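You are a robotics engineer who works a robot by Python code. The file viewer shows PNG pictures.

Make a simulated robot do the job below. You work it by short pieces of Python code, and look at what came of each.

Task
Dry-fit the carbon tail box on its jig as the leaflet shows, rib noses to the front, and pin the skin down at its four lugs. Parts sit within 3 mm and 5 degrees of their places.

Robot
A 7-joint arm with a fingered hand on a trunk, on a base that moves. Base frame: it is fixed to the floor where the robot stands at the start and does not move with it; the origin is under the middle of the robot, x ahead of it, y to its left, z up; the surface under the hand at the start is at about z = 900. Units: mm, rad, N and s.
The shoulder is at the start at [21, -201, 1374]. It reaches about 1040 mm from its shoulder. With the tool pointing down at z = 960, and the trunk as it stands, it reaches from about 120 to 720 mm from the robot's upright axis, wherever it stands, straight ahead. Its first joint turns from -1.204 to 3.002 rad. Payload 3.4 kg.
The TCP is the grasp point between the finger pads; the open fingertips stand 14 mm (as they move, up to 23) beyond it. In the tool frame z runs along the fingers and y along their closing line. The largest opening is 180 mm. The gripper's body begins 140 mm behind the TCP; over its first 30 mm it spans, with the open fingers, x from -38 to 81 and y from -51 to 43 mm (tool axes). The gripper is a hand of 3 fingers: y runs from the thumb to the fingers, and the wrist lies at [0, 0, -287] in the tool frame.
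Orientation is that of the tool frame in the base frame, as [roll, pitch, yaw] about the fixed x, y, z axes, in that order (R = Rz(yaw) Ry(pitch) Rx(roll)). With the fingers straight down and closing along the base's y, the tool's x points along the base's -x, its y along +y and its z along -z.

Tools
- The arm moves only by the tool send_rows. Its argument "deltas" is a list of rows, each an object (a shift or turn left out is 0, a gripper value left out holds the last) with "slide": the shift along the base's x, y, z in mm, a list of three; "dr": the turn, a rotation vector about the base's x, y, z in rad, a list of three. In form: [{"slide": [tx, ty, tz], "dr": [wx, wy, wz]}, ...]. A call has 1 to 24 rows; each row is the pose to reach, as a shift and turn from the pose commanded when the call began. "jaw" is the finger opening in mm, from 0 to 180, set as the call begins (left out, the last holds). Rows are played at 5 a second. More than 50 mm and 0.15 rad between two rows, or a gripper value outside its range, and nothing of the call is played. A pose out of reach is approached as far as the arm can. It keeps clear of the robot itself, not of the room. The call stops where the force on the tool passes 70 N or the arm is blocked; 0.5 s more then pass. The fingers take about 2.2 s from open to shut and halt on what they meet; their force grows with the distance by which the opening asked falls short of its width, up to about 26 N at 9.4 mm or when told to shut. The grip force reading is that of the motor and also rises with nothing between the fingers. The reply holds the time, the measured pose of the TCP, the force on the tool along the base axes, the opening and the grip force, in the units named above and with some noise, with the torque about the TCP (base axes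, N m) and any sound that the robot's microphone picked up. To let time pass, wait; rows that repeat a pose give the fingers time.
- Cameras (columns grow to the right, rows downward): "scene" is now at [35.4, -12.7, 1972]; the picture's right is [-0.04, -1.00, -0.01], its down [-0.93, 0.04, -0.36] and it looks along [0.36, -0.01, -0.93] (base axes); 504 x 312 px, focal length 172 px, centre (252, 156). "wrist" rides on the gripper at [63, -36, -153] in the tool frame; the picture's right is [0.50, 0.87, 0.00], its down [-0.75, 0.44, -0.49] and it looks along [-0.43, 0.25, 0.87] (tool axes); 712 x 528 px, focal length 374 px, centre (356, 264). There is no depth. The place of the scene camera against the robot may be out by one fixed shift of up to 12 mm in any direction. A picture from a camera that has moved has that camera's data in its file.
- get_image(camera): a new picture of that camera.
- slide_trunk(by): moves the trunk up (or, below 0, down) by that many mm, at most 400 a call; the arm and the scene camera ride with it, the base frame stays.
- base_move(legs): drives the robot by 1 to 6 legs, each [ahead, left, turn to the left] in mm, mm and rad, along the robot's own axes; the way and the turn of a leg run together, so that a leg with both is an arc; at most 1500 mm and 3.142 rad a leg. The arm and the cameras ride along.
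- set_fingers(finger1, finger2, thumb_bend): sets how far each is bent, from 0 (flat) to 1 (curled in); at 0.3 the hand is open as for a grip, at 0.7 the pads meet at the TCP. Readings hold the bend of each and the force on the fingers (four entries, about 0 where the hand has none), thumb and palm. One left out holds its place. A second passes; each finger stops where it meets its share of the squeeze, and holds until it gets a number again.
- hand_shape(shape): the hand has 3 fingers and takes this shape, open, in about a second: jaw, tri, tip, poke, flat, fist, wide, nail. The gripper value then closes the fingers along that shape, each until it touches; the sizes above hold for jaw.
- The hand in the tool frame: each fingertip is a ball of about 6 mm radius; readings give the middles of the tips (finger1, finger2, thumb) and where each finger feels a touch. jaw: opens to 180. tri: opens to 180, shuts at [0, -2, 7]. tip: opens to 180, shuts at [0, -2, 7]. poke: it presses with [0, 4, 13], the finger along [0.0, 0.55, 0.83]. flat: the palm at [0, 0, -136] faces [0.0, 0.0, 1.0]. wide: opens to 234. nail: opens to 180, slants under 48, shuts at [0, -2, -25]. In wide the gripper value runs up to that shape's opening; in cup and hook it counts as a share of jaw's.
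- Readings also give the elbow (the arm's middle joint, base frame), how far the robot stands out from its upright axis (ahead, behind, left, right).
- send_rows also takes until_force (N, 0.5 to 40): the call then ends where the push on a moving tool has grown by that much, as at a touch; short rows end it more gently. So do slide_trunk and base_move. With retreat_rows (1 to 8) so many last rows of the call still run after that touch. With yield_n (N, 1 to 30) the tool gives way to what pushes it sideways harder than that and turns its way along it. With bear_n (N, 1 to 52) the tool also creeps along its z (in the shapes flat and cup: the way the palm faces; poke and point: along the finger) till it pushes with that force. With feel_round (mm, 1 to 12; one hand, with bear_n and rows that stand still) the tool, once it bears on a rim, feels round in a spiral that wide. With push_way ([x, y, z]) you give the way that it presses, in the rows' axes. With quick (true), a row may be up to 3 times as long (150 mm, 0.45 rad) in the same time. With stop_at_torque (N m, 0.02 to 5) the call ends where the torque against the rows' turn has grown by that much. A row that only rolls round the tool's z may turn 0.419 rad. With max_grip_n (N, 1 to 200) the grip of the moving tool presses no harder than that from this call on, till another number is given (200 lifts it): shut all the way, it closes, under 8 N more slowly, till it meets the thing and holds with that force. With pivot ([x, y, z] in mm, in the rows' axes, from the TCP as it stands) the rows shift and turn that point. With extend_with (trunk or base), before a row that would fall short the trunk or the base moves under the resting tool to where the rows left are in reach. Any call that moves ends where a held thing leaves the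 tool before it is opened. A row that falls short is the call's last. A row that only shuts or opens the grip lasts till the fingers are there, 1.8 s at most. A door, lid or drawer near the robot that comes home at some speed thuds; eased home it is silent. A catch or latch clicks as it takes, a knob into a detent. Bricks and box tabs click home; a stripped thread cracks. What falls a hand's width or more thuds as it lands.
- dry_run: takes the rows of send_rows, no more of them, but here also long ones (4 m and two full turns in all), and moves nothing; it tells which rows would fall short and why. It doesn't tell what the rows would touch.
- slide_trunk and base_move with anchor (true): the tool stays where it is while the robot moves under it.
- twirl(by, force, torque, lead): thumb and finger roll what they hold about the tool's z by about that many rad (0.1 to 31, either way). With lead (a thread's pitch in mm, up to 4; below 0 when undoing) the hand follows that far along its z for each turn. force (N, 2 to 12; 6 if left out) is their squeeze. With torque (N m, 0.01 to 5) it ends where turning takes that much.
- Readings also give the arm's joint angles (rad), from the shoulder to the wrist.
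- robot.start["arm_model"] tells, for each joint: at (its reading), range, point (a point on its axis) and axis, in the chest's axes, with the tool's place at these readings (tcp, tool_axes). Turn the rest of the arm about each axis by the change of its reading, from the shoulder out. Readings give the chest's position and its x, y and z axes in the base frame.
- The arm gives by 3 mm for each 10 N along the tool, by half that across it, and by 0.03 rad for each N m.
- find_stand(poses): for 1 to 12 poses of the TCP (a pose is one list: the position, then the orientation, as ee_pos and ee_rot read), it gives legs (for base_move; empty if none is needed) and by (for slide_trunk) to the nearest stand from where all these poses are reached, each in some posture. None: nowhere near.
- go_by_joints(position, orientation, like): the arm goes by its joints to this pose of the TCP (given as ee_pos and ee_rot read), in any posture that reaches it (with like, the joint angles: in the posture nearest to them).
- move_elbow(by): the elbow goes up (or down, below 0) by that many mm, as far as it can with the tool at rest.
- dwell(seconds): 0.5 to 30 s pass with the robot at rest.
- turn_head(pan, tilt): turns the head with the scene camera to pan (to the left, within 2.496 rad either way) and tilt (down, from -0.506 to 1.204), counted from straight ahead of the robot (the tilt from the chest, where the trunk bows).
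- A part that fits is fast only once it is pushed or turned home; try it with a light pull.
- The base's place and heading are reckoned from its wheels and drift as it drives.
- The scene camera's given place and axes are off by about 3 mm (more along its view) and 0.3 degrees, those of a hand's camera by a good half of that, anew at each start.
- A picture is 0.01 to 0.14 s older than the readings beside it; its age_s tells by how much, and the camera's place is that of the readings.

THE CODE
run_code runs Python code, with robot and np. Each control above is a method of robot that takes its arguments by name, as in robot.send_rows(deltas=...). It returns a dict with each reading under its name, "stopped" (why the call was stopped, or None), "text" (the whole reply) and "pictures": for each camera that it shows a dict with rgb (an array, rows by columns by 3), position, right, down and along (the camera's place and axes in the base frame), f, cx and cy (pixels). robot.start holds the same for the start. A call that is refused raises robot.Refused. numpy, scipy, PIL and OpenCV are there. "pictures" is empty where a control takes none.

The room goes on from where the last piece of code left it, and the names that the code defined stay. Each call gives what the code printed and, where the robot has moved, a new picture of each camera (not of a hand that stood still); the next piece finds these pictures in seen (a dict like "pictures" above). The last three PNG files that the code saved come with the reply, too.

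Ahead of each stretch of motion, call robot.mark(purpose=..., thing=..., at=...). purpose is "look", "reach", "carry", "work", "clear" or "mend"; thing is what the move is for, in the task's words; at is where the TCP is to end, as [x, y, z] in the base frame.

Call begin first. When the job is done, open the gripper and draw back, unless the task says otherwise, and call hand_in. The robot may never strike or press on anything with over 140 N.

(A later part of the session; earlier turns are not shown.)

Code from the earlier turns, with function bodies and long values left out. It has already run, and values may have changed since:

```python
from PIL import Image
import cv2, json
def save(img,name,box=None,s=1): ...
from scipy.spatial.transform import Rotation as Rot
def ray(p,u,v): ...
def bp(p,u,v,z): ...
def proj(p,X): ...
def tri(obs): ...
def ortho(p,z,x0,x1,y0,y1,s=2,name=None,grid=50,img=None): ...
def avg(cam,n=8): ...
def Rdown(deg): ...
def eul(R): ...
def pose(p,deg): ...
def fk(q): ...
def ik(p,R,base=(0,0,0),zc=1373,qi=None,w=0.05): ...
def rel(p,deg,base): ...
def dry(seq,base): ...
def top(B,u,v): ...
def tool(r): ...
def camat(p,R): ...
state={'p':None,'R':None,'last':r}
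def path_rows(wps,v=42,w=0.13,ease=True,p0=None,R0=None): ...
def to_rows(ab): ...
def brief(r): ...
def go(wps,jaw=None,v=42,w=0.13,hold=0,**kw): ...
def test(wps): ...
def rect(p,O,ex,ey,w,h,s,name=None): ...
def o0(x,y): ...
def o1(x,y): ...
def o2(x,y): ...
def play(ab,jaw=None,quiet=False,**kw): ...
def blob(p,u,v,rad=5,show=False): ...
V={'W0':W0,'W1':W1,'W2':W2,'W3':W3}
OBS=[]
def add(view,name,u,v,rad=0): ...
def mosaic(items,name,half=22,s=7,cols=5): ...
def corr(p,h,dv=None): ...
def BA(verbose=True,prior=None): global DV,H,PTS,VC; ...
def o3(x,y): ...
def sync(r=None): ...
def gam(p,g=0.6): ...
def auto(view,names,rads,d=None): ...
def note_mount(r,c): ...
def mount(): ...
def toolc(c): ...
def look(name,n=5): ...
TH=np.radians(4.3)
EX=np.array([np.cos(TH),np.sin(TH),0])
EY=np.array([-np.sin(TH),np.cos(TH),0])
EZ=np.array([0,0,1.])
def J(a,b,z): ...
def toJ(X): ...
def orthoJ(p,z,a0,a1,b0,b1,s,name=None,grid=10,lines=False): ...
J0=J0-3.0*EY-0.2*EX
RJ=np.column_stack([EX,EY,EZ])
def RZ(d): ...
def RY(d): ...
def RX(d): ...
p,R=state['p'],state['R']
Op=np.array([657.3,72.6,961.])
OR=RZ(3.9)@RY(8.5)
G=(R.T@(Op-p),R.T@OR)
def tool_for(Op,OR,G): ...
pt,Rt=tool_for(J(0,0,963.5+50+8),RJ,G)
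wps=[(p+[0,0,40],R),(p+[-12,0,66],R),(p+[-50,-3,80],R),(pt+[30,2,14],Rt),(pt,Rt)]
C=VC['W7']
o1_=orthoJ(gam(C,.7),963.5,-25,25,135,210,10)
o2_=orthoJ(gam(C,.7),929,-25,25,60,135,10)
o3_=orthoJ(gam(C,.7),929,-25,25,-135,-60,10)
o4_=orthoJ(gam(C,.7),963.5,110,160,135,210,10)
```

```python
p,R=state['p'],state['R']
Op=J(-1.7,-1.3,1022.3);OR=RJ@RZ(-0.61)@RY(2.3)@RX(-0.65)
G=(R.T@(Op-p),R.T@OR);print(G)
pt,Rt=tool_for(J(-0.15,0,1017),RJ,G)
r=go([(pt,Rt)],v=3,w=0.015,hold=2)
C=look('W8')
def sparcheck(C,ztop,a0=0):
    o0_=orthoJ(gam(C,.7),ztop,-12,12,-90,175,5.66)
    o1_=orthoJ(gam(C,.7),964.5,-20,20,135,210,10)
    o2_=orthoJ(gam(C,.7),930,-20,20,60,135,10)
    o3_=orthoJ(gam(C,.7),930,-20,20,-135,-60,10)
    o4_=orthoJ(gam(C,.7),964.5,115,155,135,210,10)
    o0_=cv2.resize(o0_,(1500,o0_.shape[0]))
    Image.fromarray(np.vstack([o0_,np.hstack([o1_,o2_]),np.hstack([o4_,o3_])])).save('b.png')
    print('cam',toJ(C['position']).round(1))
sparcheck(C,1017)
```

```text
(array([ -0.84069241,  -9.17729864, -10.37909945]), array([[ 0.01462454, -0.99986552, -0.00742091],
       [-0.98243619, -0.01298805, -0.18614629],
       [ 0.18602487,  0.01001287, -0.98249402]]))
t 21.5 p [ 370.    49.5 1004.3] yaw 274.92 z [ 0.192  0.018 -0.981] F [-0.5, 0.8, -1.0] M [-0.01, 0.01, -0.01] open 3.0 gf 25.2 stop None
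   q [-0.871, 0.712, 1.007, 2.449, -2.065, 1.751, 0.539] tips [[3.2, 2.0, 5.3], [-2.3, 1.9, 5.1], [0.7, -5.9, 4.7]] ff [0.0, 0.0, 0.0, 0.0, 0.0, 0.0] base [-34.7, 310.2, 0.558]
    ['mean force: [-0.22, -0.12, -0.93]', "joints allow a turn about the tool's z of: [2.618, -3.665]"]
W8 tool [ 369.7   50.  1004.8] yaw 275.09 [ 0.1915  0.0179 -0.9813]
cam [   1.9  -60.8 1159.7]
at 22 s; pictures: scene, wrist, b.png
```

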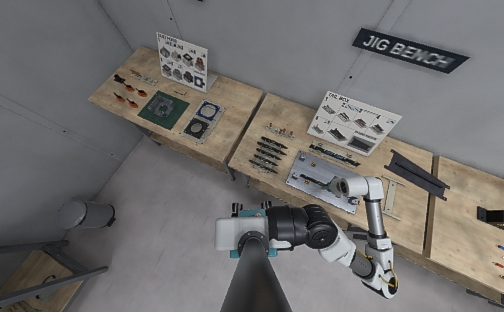

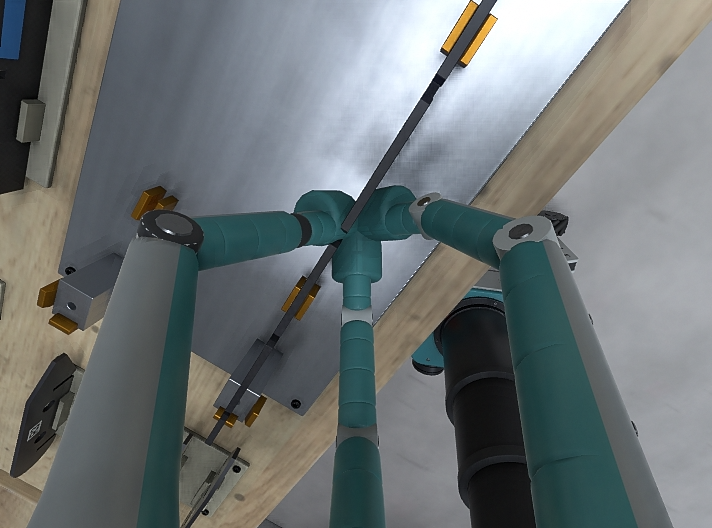

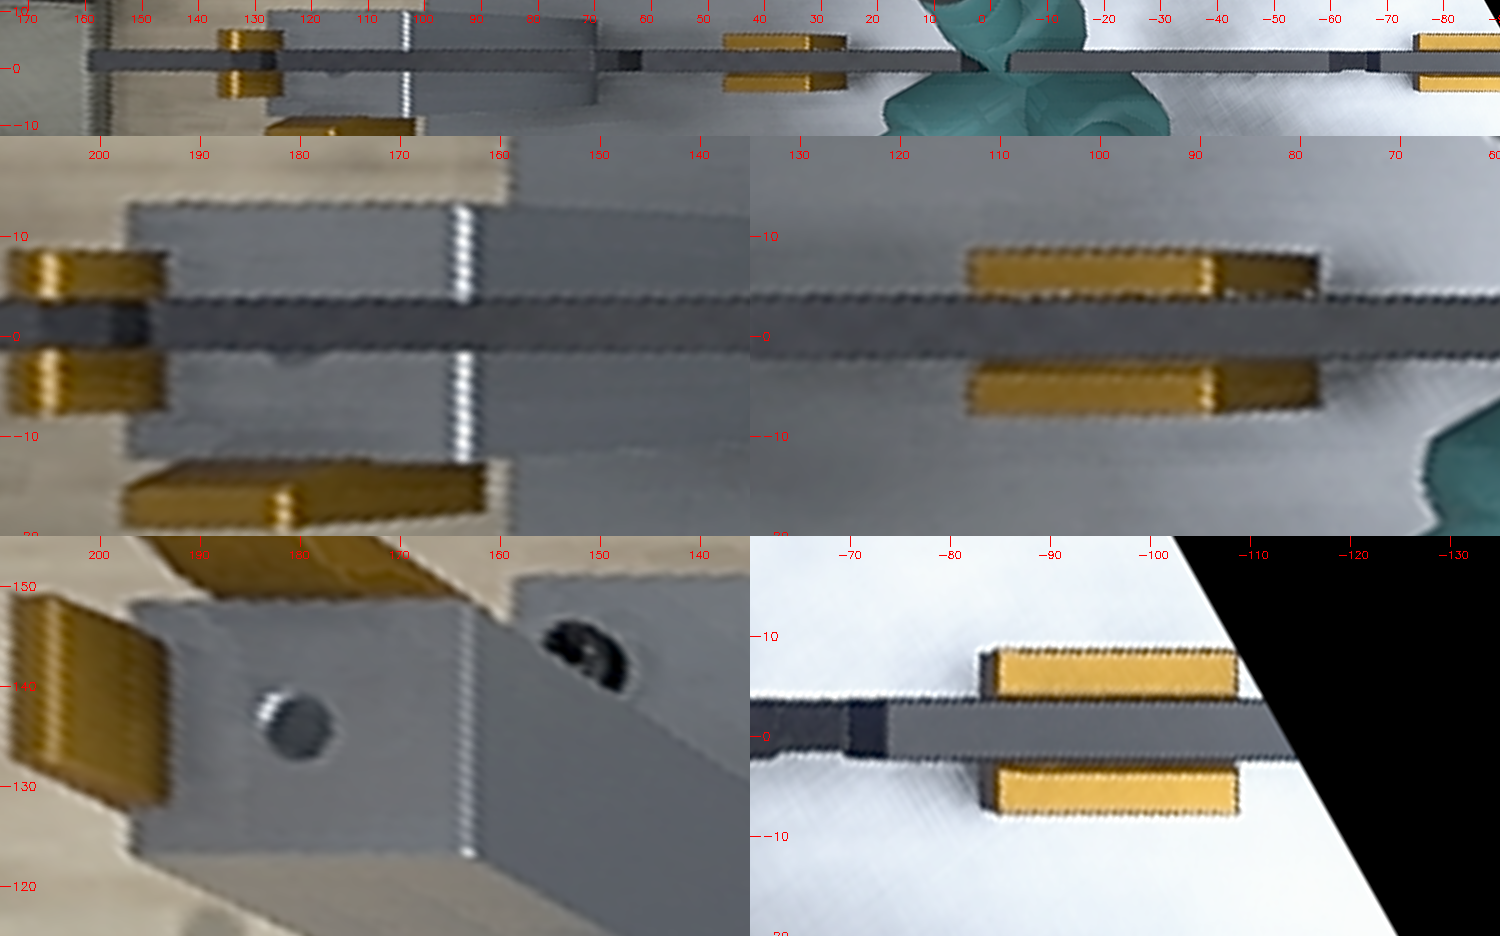

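```python
p,R=state['p'].copy(),state['R'].copy()
ab=[(p-0.5*EX*min(1,i/2)+[0,0,-d],R) for i,d in enumerate([2,5,10,15,20,25,30,34,38,42,46,49,52,54,56],1)]
r=play(ab,until_force=4)
C=look('W9')
sparcheck(C,state['p'][2]+12)
```

```text
t 23.8 p [369.3  50.  975.4] yaw 275.09 z [ 0.188  0.025 -0.982] F [0.2, 0.0, -0.2] M [-0.07, -0.03, 0.02] open 3.0 gf 26.0 stop stopped in row 9: the force on the tool changed by as much as was asked; the commanded pose now lies on the row's line, as far along as the tool got
   q [-0.883, 0.679, 0.939, 2.421, -2.129, 1.686, 0.508] tips [[3.5, 1.7, 6.0], [-2.8, 1.3, 4.8], [-0.2, -5.3, 5.8]] ff [0.1, 0.0, 0.0, 0.0, 33.4, 0.0] base [-30.4, 309.8, 0.555]
    ['touch: [-, -, [0.1, -5.8, 8.5]]', "joints allow a turn about the tool's z of: [2.793, -3.665]", "stopped in row 9: the force on the tool changed by as much as was asked; the commanded pose now lies on the row's line, as far along as the tool got"]
W9 tool [370.4  49.4 975.6] yaw 275.02 [ 0.1894  0.0241 -0.9816]
cam [   2.8  -62.6 1130.1]
at 24 s; pictures: scene, wrist, b.png
```

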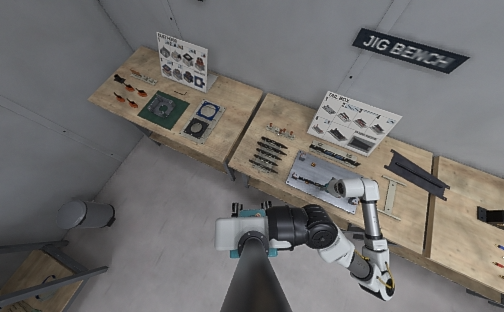

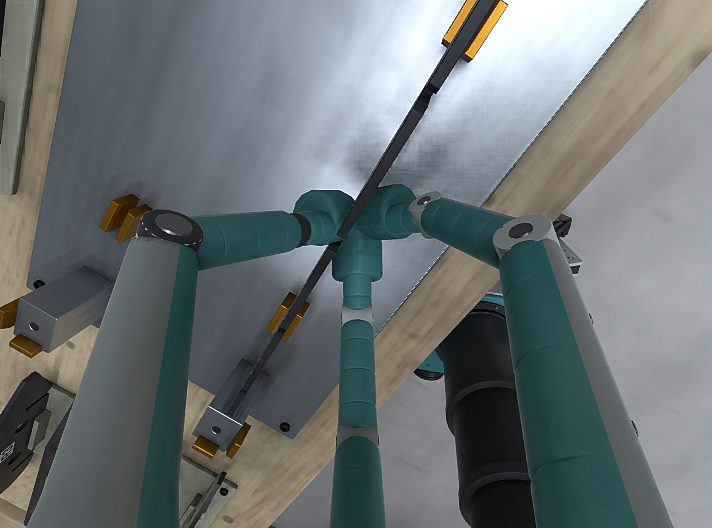

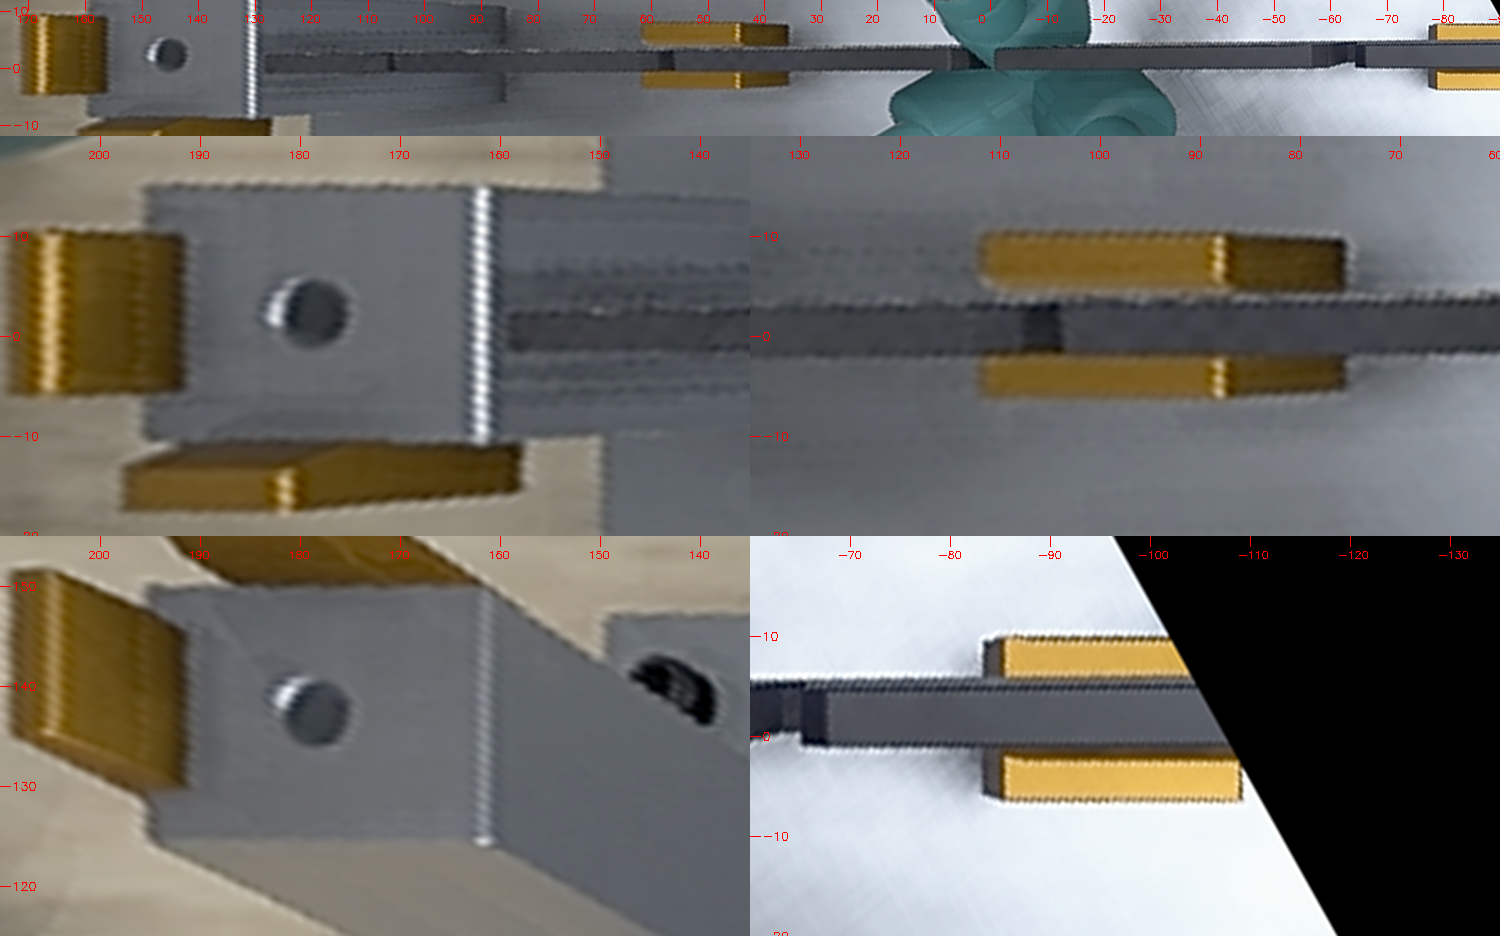

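```python
J0=J0+1.9*EX
p,R=state['p'].copy(),state['R'].copy()
Op=J(-0.1,2.7,988.6);OR=RJ@RZ(0.35)@RX(-9.15)
G=(R.T@(Op-p),R.T@OR)
def spar_pose(th,bface=160.5,zr=965.0,a=0.):
    # left end face at the post's top edge, right bottom corner at zr
    t=np.radians(th);zl=zr-320*np.sin(t);bl=bface-max(964.5-zl,0)*np.tan(t)
    return J(a,bl-160*np.cos(t)+50*np.sin(t),(zl+zr)/2+50*np.cos(t)),RJ@RX(-th)
print(toJ(spar_pose(9.15)[0]))
ab=[tool_for(*spar_pose(th,bf,zr),G) for th,bf,zr in [(8.2,160.2,965.5),(6.8,160.1,965.8),(5.2,160.1,965.8),(3.7,160.2,965.8),(2.5,160.4,965.6),(2,160.6,965.4),(2,160.6,965.4),(2,160.6,965.4)]]
robot.mark(purpose='mend',thing='front spar',at=list(map(float,ab[-1][0])))
r=play(ab)
C=look('W10')
sparcheck(C,1009.8)
```

```text
[2.27186320e-14 2.37123606e+00 9.88920621e+02]
t 25.5 p [369.   50.1 996. ] yaw 274.74 z [ 0.179  0.142 -0.974] F [-0.2, 0.1, -1.5] M [-0.01, -0.03, 0.0] open 3.0 gf 25.8 stop None
   q [-0.887, 0.625, 1.045, 2.381, -1.977, 1.67, 0.426] tips [[3.5, 1.7, 6.0], [-2.8, 1.3, 4.8], [-0.2, -5.3, 5.8]] ff [0.0, 0.0, 0.0, 0.0, 32.8, 0.0] base [-30.4, 309.9, 0.555]
    ['mean force: [0.05, -0.67, -0.71]', 'touch: [-, -, [0.1, -5.6, 9.7]]', "joints allow a turn about the tool's z of: [2.793, -3.491]"]
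W10 tool [369.8  50.2 997.6] yaw 274.77 [ 0.179   0.1414 -0.9736]
cam [ 3.0000e-01 -7.9900e+01  1.1436e+03]
at 26 s; pictures: scene, wrist, b.png
```

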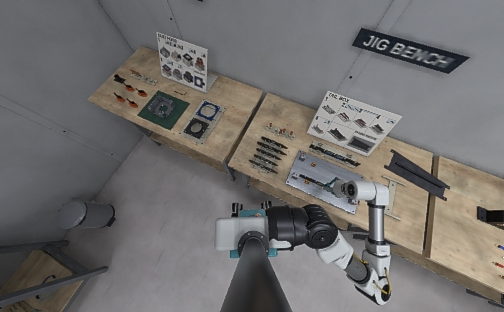

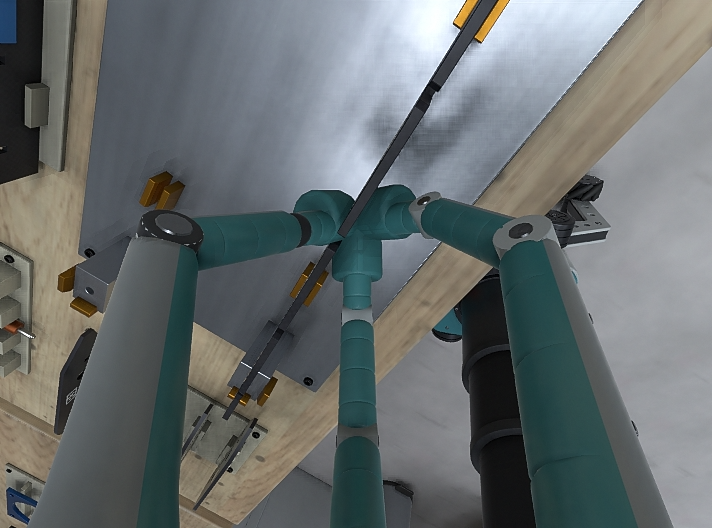

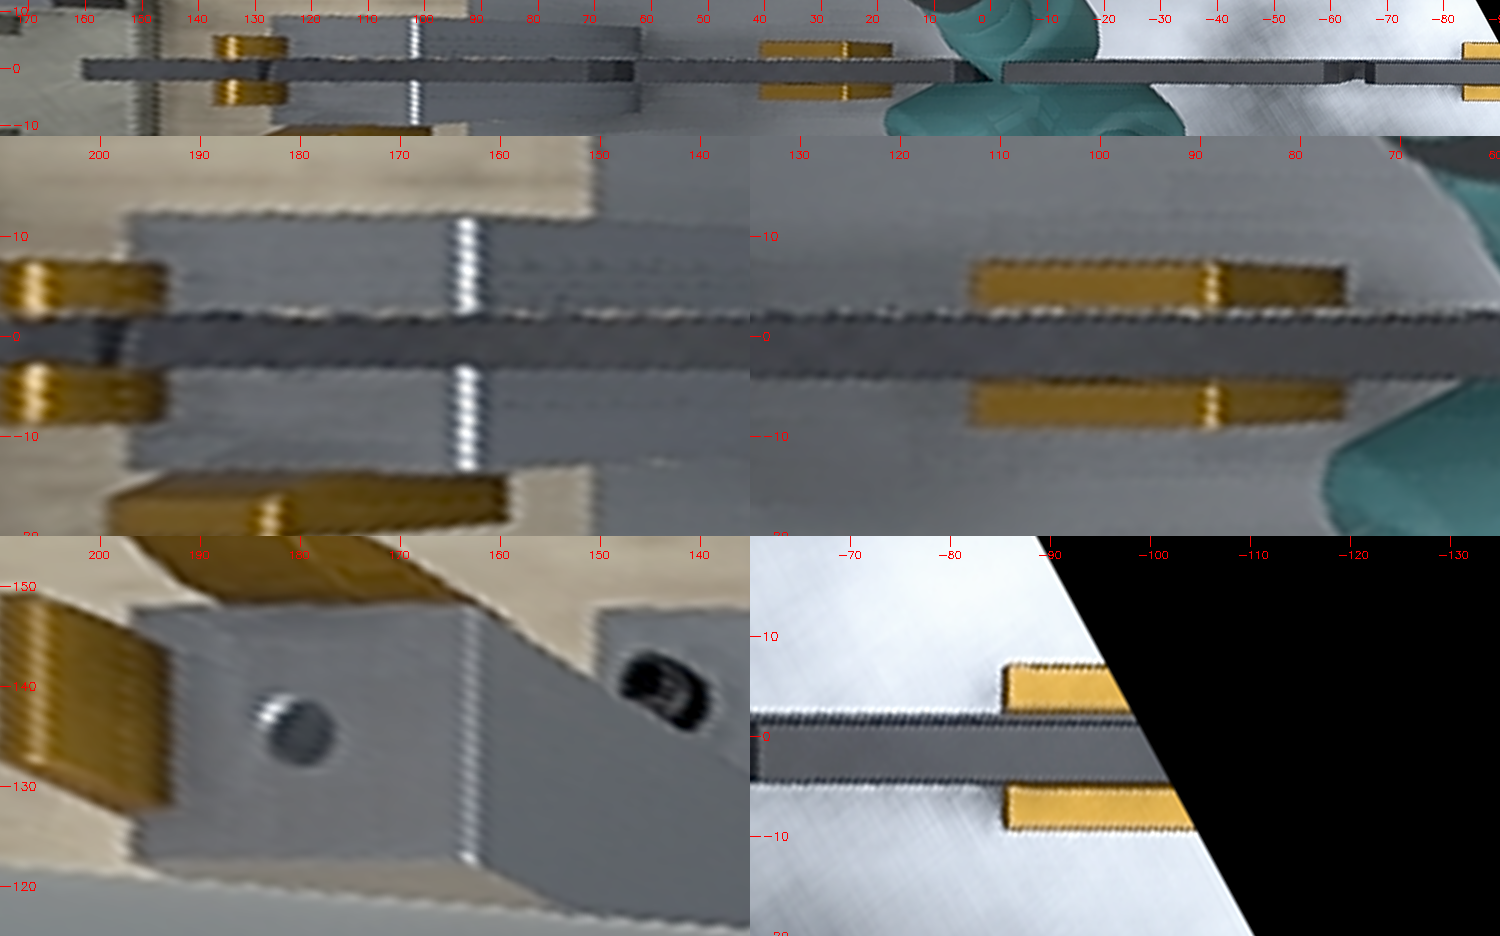

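```python
robot.mark(purpose='carry',thing='front spar',at=[370,50,951])
p,R=state['p'].copy(),state['R'].copy()
r=play([(p+[0,0,-d],R) for d in (3,7,10,10,10)])
C=look('W11')
sparcheck(C,999.8)
a=np.hstack([V[k]['rgb'][370:450,190:270] for k in ('W9','W10','W11')]);save(a,'a.png',None,6)
```

```text
t 26.6 p [370.1  49.5 986.3] yaw 274.69 z [ 0.179  0.141 -0.974] F [0.7, -4.1, -0.5] M [0.08, -0.02, -0.05] open 3.0 gf 26.0 stop None
   q [-0.89, 0.611, 1.023, 2.372, -1.998, 1.651, 0.415] tips [[3.5, 1.7, 6.0], [-2.8, 1.3, 4.8], [-0.2, -5.3, 5.8]] ff [0.0, 0.0, 0.0, 0.0, 34.4, 0.1] base [-30.4, 309.8, 0.555]
    ['mean force: [0.32, -3.63, 0.0]', 'touch: [-, -, [-1.0, -6.7, 9.9]]', "joints allow a turn about the tool's z of: [2.793, -3.491]"]
W11 tool [367.7  49.1 986.9] yaw 274.71 [ 0.1793  0.1426 -0.9734]
cam [  -2.   -81.1 1132.9]
at 27 s; pictures: scene, wrist, b.png, a.png
```

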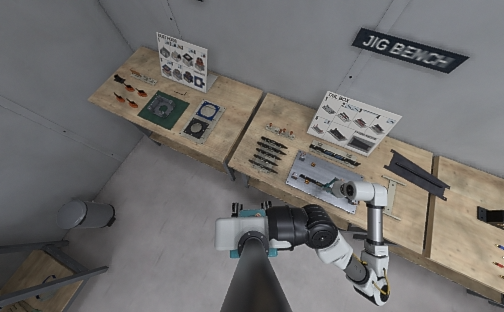

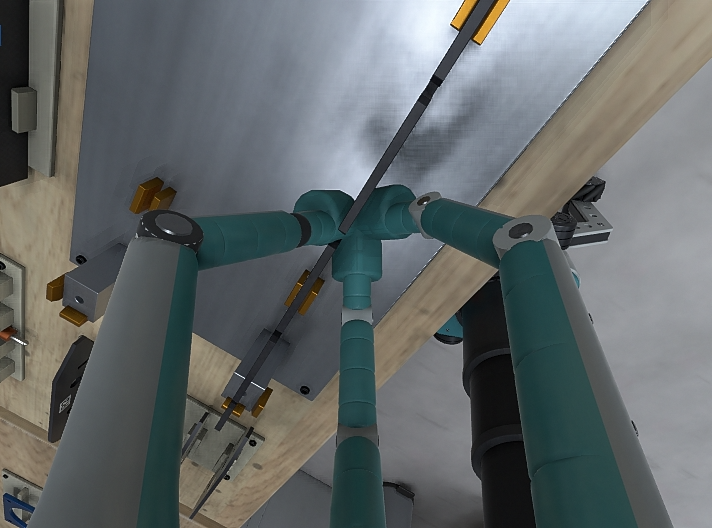

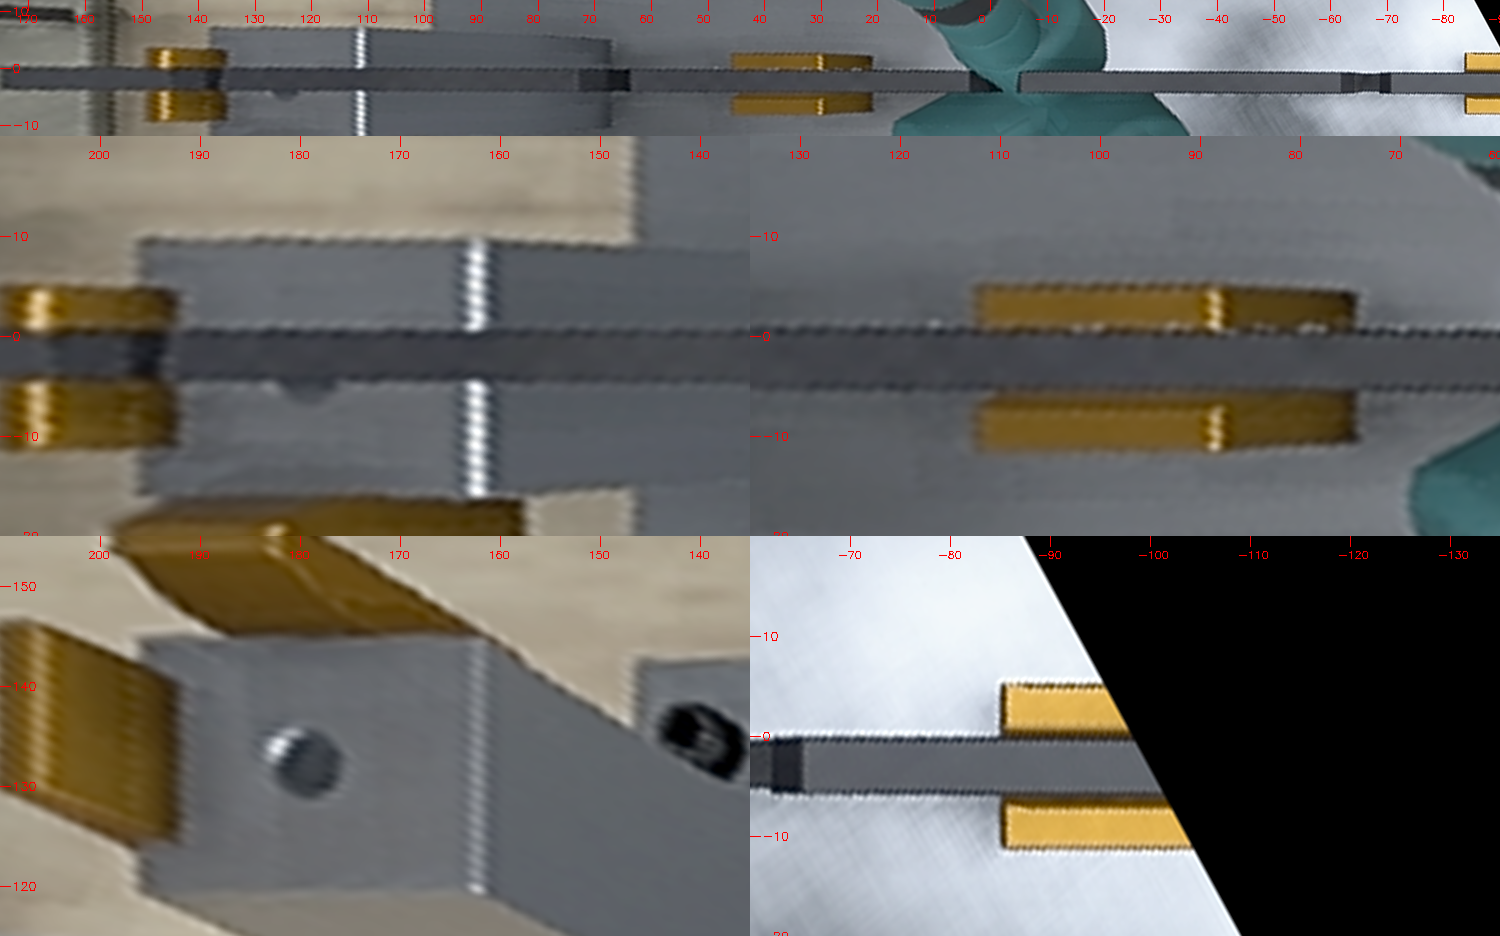

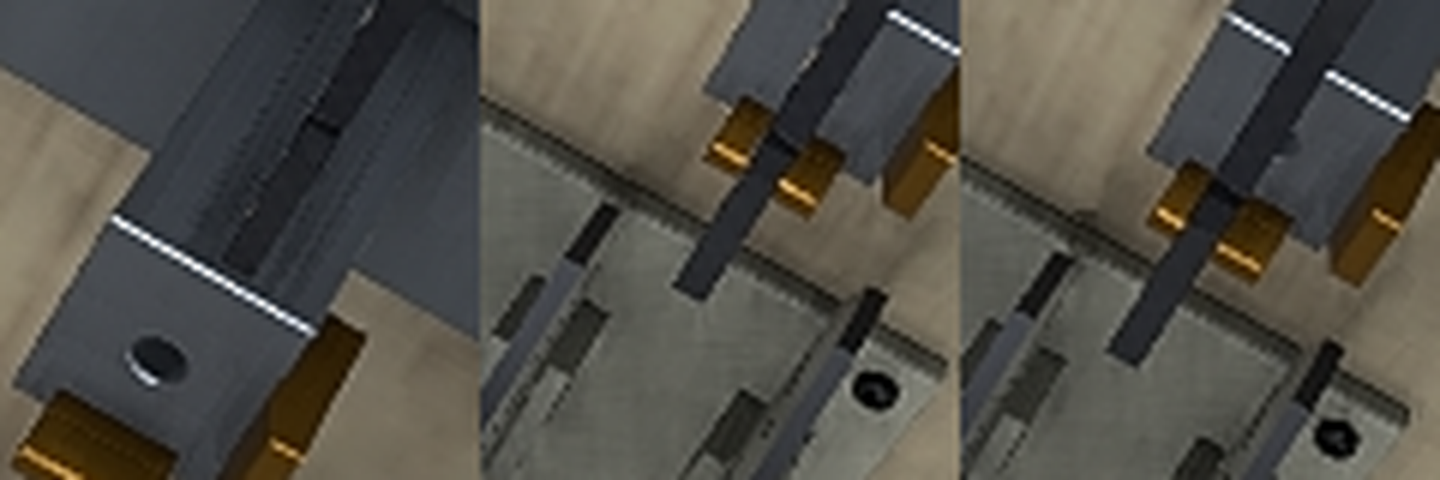

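```python
p,R=state['p'].copy(),state['R'].copy()
Op=J(-2.2,-1.0,1000.2);OR=RJ@RX(3.0)
G=(R.T@(Op-p),R.T@OR)
ab=[tool_for(J(-2.2-0.3*f,-1.0+0.5*f,1000.2-d),RJ@RX(3*(1-f)),G) for f,d in [(0.35,0.5),(0.7,2),(1,4),(1,8),(1,12),(1,15),(1,15),(1,15)]]
r=play(ab)
C=look('W12')
sparcheck(C,985.2)
```

```text
t 28.3 p [368.5  51.5 972.4] yaw 274.86 z [ 0.187  0.096 -0.978] F [-0.6, -0.5, -2.2] M [0.01, 0.03, -0.02] open 3.0 gf 26.2 stop None
   q [-0.89, 0.621, 0.965, 2.388, -2.079, 1.639, 0.442] tips [[3.5, 1.7, 6.0], [-2.8, 1.3, 4.8], [-0.2, -5.3, 5.8]] ff [0.0, 0.1, 0.0, 0.0, 36.1, 0.0] base [-30.4, 309.9, 0.555]
    ['mean force: [0.02, -1.14, -0.87]', 'touch: [-, -, [0.4, -5.7, 7.3]]', "joints allow a turn about the tool's z of: [2.793, -3.491]"]
W12 tool [368.7  52.3 971.9] yaw 274.86 [ 0.1851  0.0951 -0.9781]
cam [-9.0000e-01 -7.0700e+01  1.1215e+03]
at 28 s; pictures: scene, wrist, b.png
```

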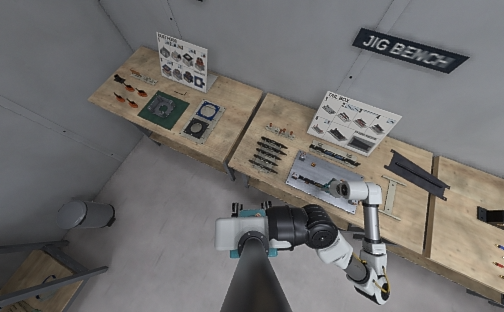

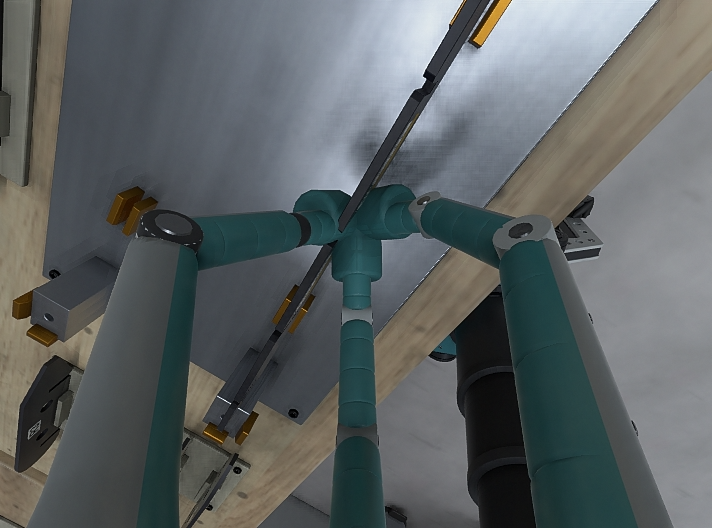

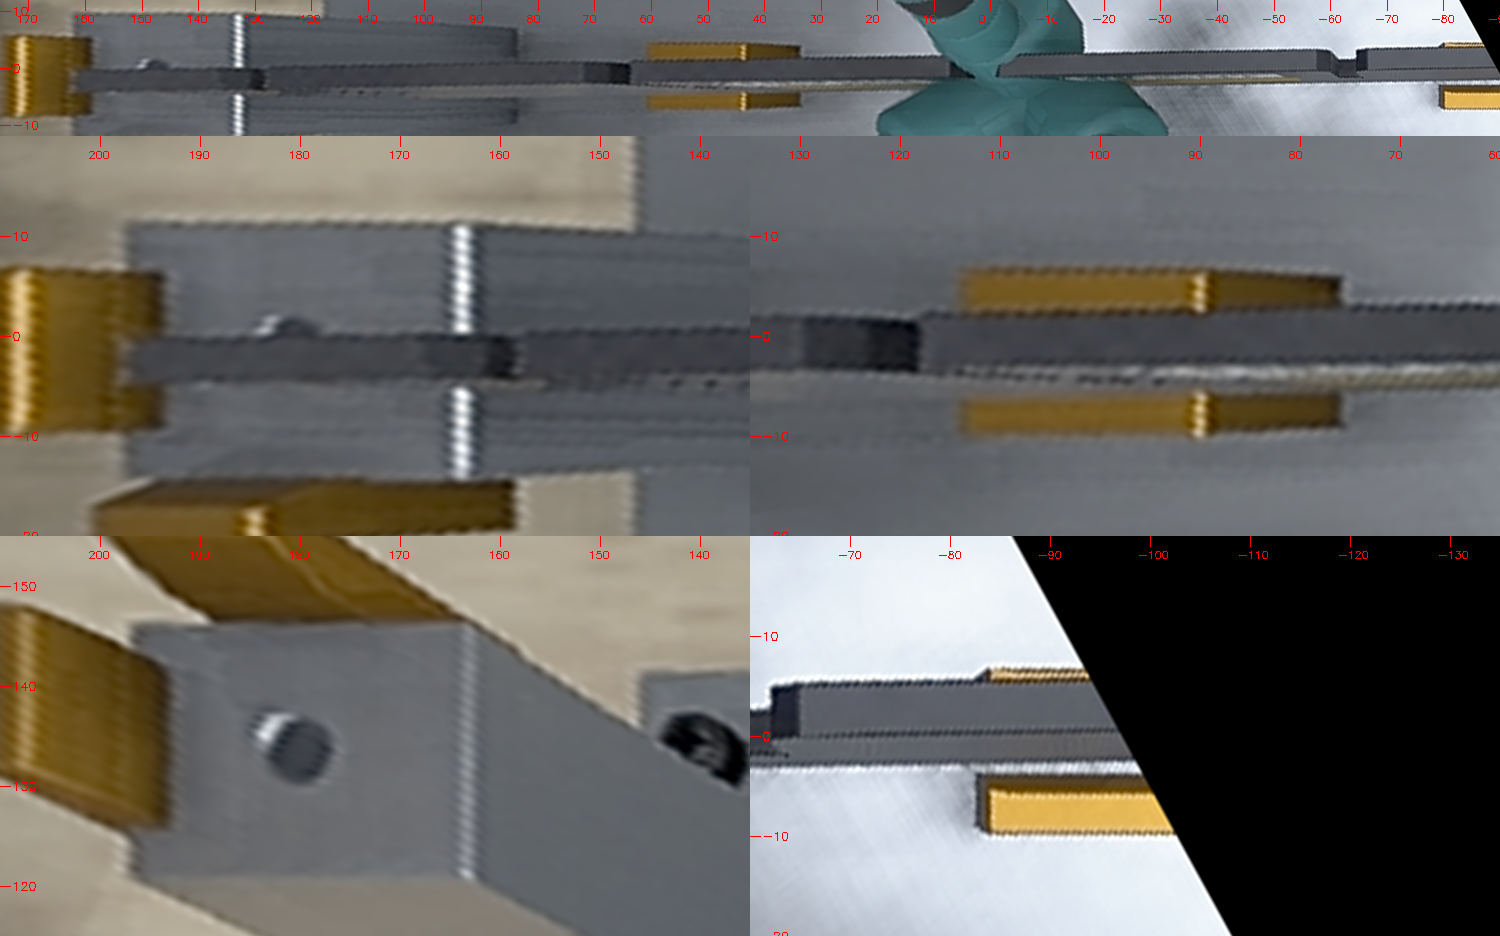

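```python
p,R=state['p'].copy(),state['R'].copy()
ab=[(p-0.4*EY*min(1,d/4)+EX*(0.4*min(1,d/3)-1.6*np.clip((d-9)/9,0,1))+[0,0,-d],RZ(-0.45*min(1,d/3))@R) for d in (3,6,9,12,15,18,20,22,23.5,25)]
r=play(ab,until_force=6)
C=look('W13')
sparcheck(C,963.8)
```

```text
t 29.6 p [369.7  50.6 967.6] yaw 274.34 z [ 0.186  0.095 -0.978] F [-0.7, -1.8, 0.3] M [0.0, 0.03, 0.01] open 3.0 gf 25.9 stop stopped in row 4: the force on the tool changed by as much as was asked; the commanded pose now lies on the row's line, as far along as the tool got
   q [-0.887, 0.618, 0.955, 2.381, -2.086, 1.634, 0.445] tips [[3.5, 1.7, 6.0], [-2.8, 1.3, 4.8], [-0.2, -5.3, 5.8]] ff [0.0, 0.0, 0.0, 0.0, 36.3, 0.1] base [-30.4, 309.8, 0.555]
    ['touch: [-, -, [0.1, -5.8, 8.0]]', "joints allow a turn about the tool's z of: [2.793, -3.491]", "stopped in row 4: the force on the tool changed by as much as was asked; the commanded pose now lies on the row's line, as far along as the tool got"]
W13 tool [369.8  50.2 968.1] yaw 274.31 [ 0.1864  0.0946 -0.9779]
cam [-8.0000e-01 -7.3100e+01  1.1178e+03]
at 30 s; pictures: scene, wrist, b.png
```

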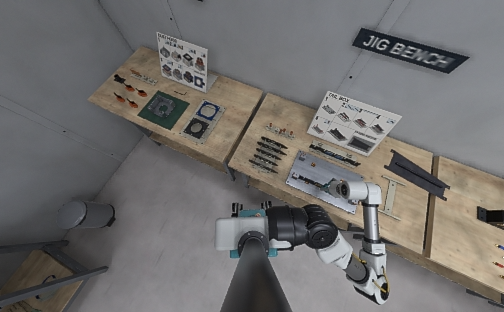

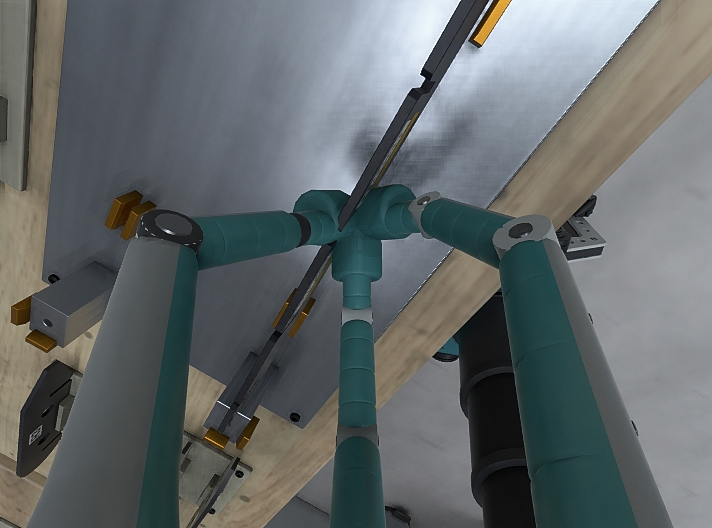

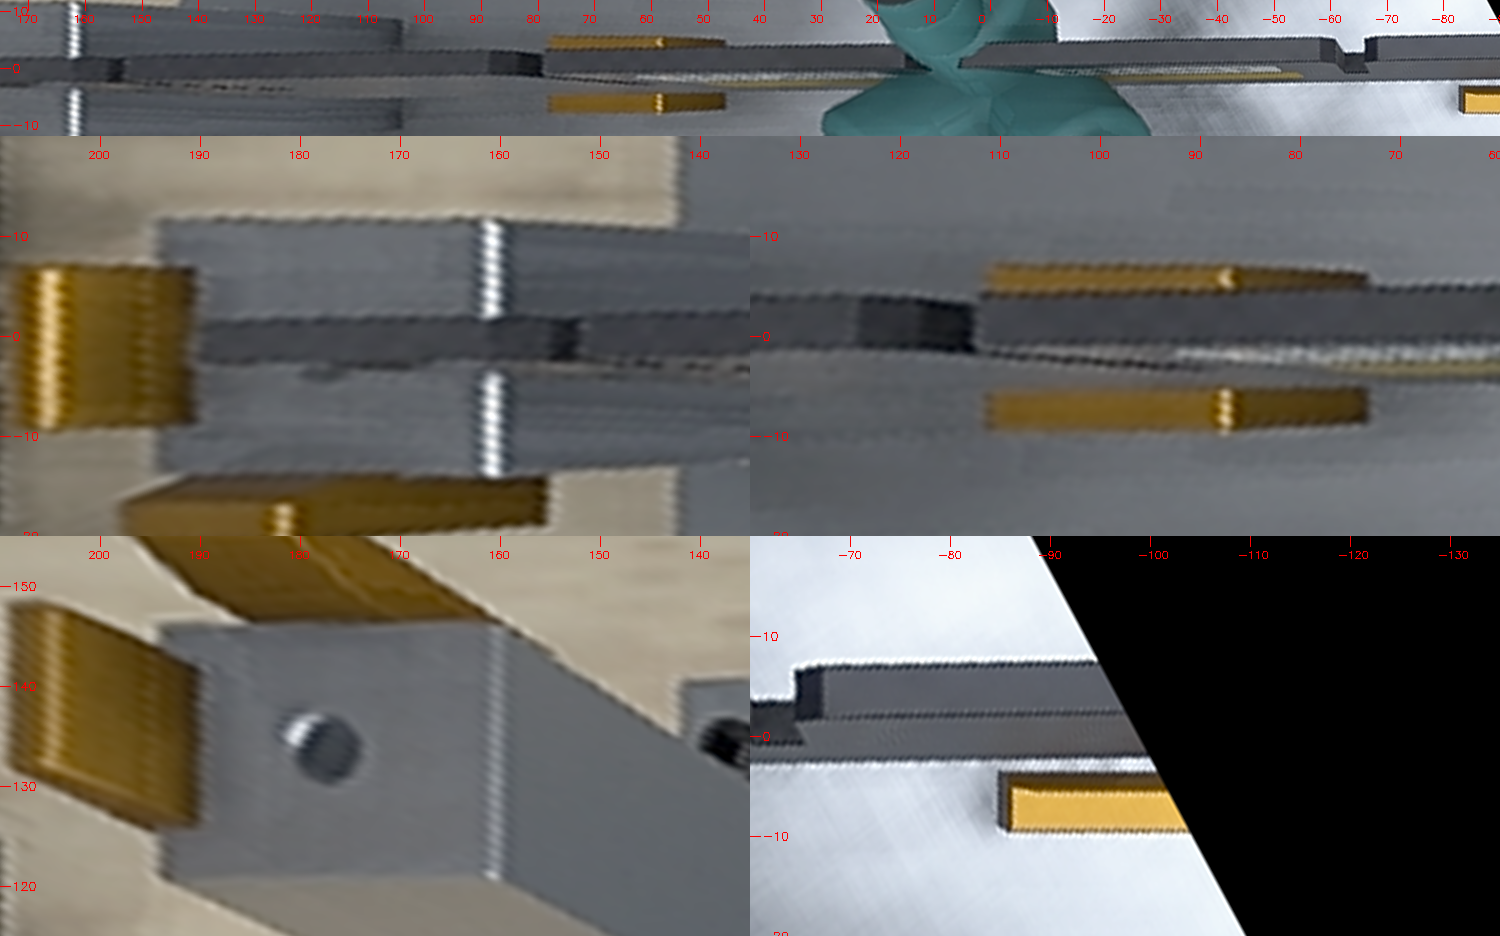

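```python
p,R=state['p'].copy(),state['R'].copy()
def about(p,R,piv,dR,d=(0,0,0)): return piv+dR@(p-piv)+np.array(d,float),dR@R
piv=J(-1.3,-1,931)
ab=[]
for f,d in [(0.5,0),(1,0.5),(1,2.5),(1,5),(1,8),(1,11),(1,14),(1,16),(1,18),(1,19.5),(1,21)]:
    ab.append(about(p,R,piv,RJ@RZ(-0.5*f)@RY(-3.0*f)@RJ.T,-0.5*f*EY-1.1*f*EX+[0,0,-d]))
r=play(ab,until_force=12)
C=look('W14')
sparcheck(C,state['p'][2]+13)
```

```text
t 31.9 p [368.2  50.7 950. ] yaw 274.11 z [ 0.236  0.095 -0.967] F [0.6, 0.4, 4.0] M [-0.01, -0.02, 0.02] open 3.1 gf 26.2 stop None
   q [-0.913, 0.543, 0.927, 2.396, -2.162, 1.548, 0.405] tips [[4.1, 0.2, 6.5], [-2.8, 1.3, 4.8], [-0.2, -5.3, 5.8]] ff [0.0, 0.1, 0.0, 0.0, 36.7, 0.0] base [-30.4, 309.9, 0.555]
    ['touch: [-, -, [-0.4, -6.4, 7.2]]', "joints allow a turn about the tool's z of: [3.142, -3.491]"]
W14 tool [368.7  50.5 951.3] yaw 274.18 [ 0.2359  0.0951 -0.9671]
cam [  -9.9  -72.5 1101.3]
at 32 s; pictures: scene, wrist, b.png
```

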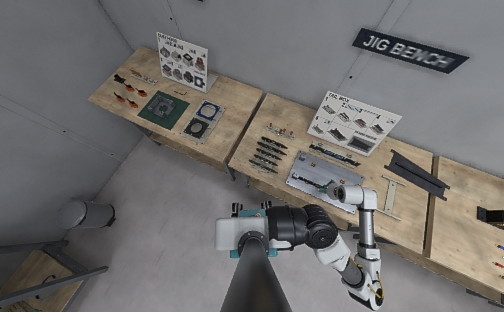

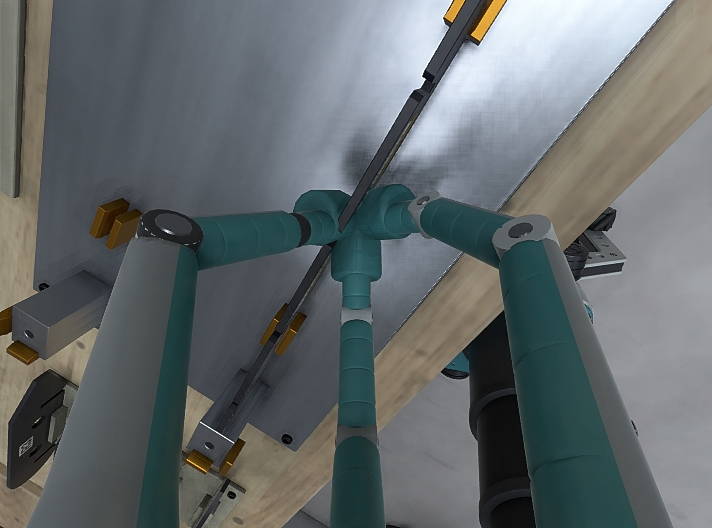

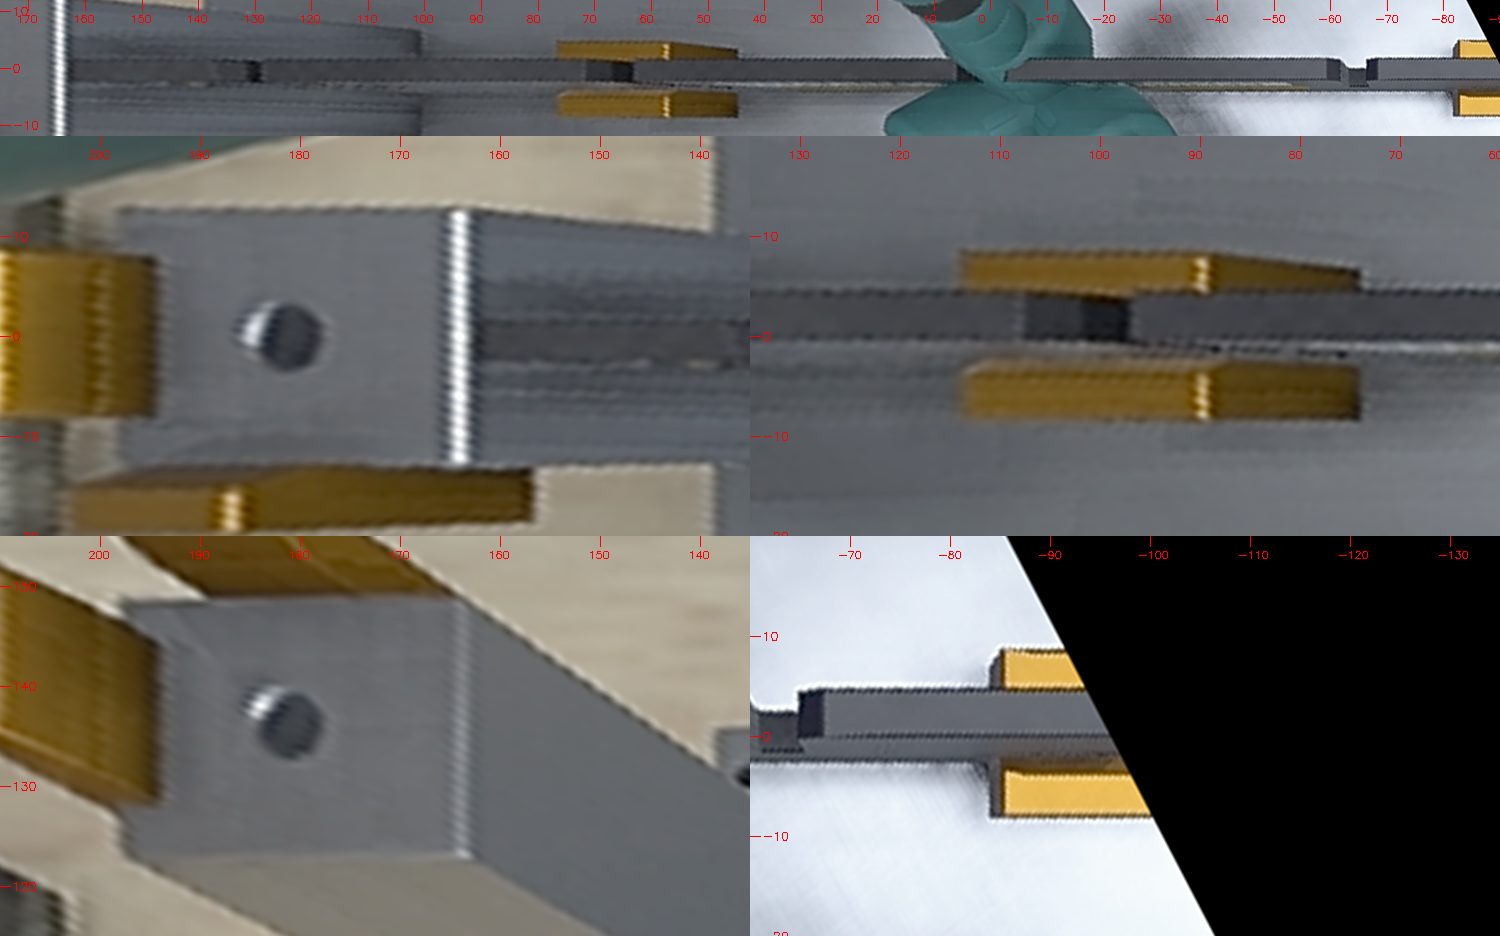

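```python
robot.mark(purpose='clear',thing='front spar',at=[368,50,1000])
p,R=state['p'].copy(),state['R'].copy()
r=play([(p,R)]*2,jaw=28)
C=look('W15')
sparcheck(C,964)
```

```text
t 34.0 p [367.7  50.2 950. ] yaw 274.0 z [ 0.233  0.095 -0.968] F [-0.8, -0.3, 0.6] M [-0.02, -0.03, 0.02] open 27.8 gf 0.0 stop None
   q [-0.913, 0.543, 0.929, 2.395, -2.159, 1.55, 0.403] tips [[18.2, 10.2, 8.3], [-17.6, 10.1, 7.6], [0.6, -21.6, 8.4]] ff [0.0, 0.0, 0.1, 0.0, 0.0, 0.0] base [-30.4, 309.9, 0.555]
    ['mean force: [-0.38, 0.41, -0.37]', "joints allow a turn about the tool's z of: [3.142, -3.491]"]
W15 tool [366.2  49.6 950.8] yaw 274.05 [ 0.2349  0.095  -0.9674]
cam [ -12.5  -73.3 1100.9]
at 34 s; pictures: scene, wrist, b.png
```

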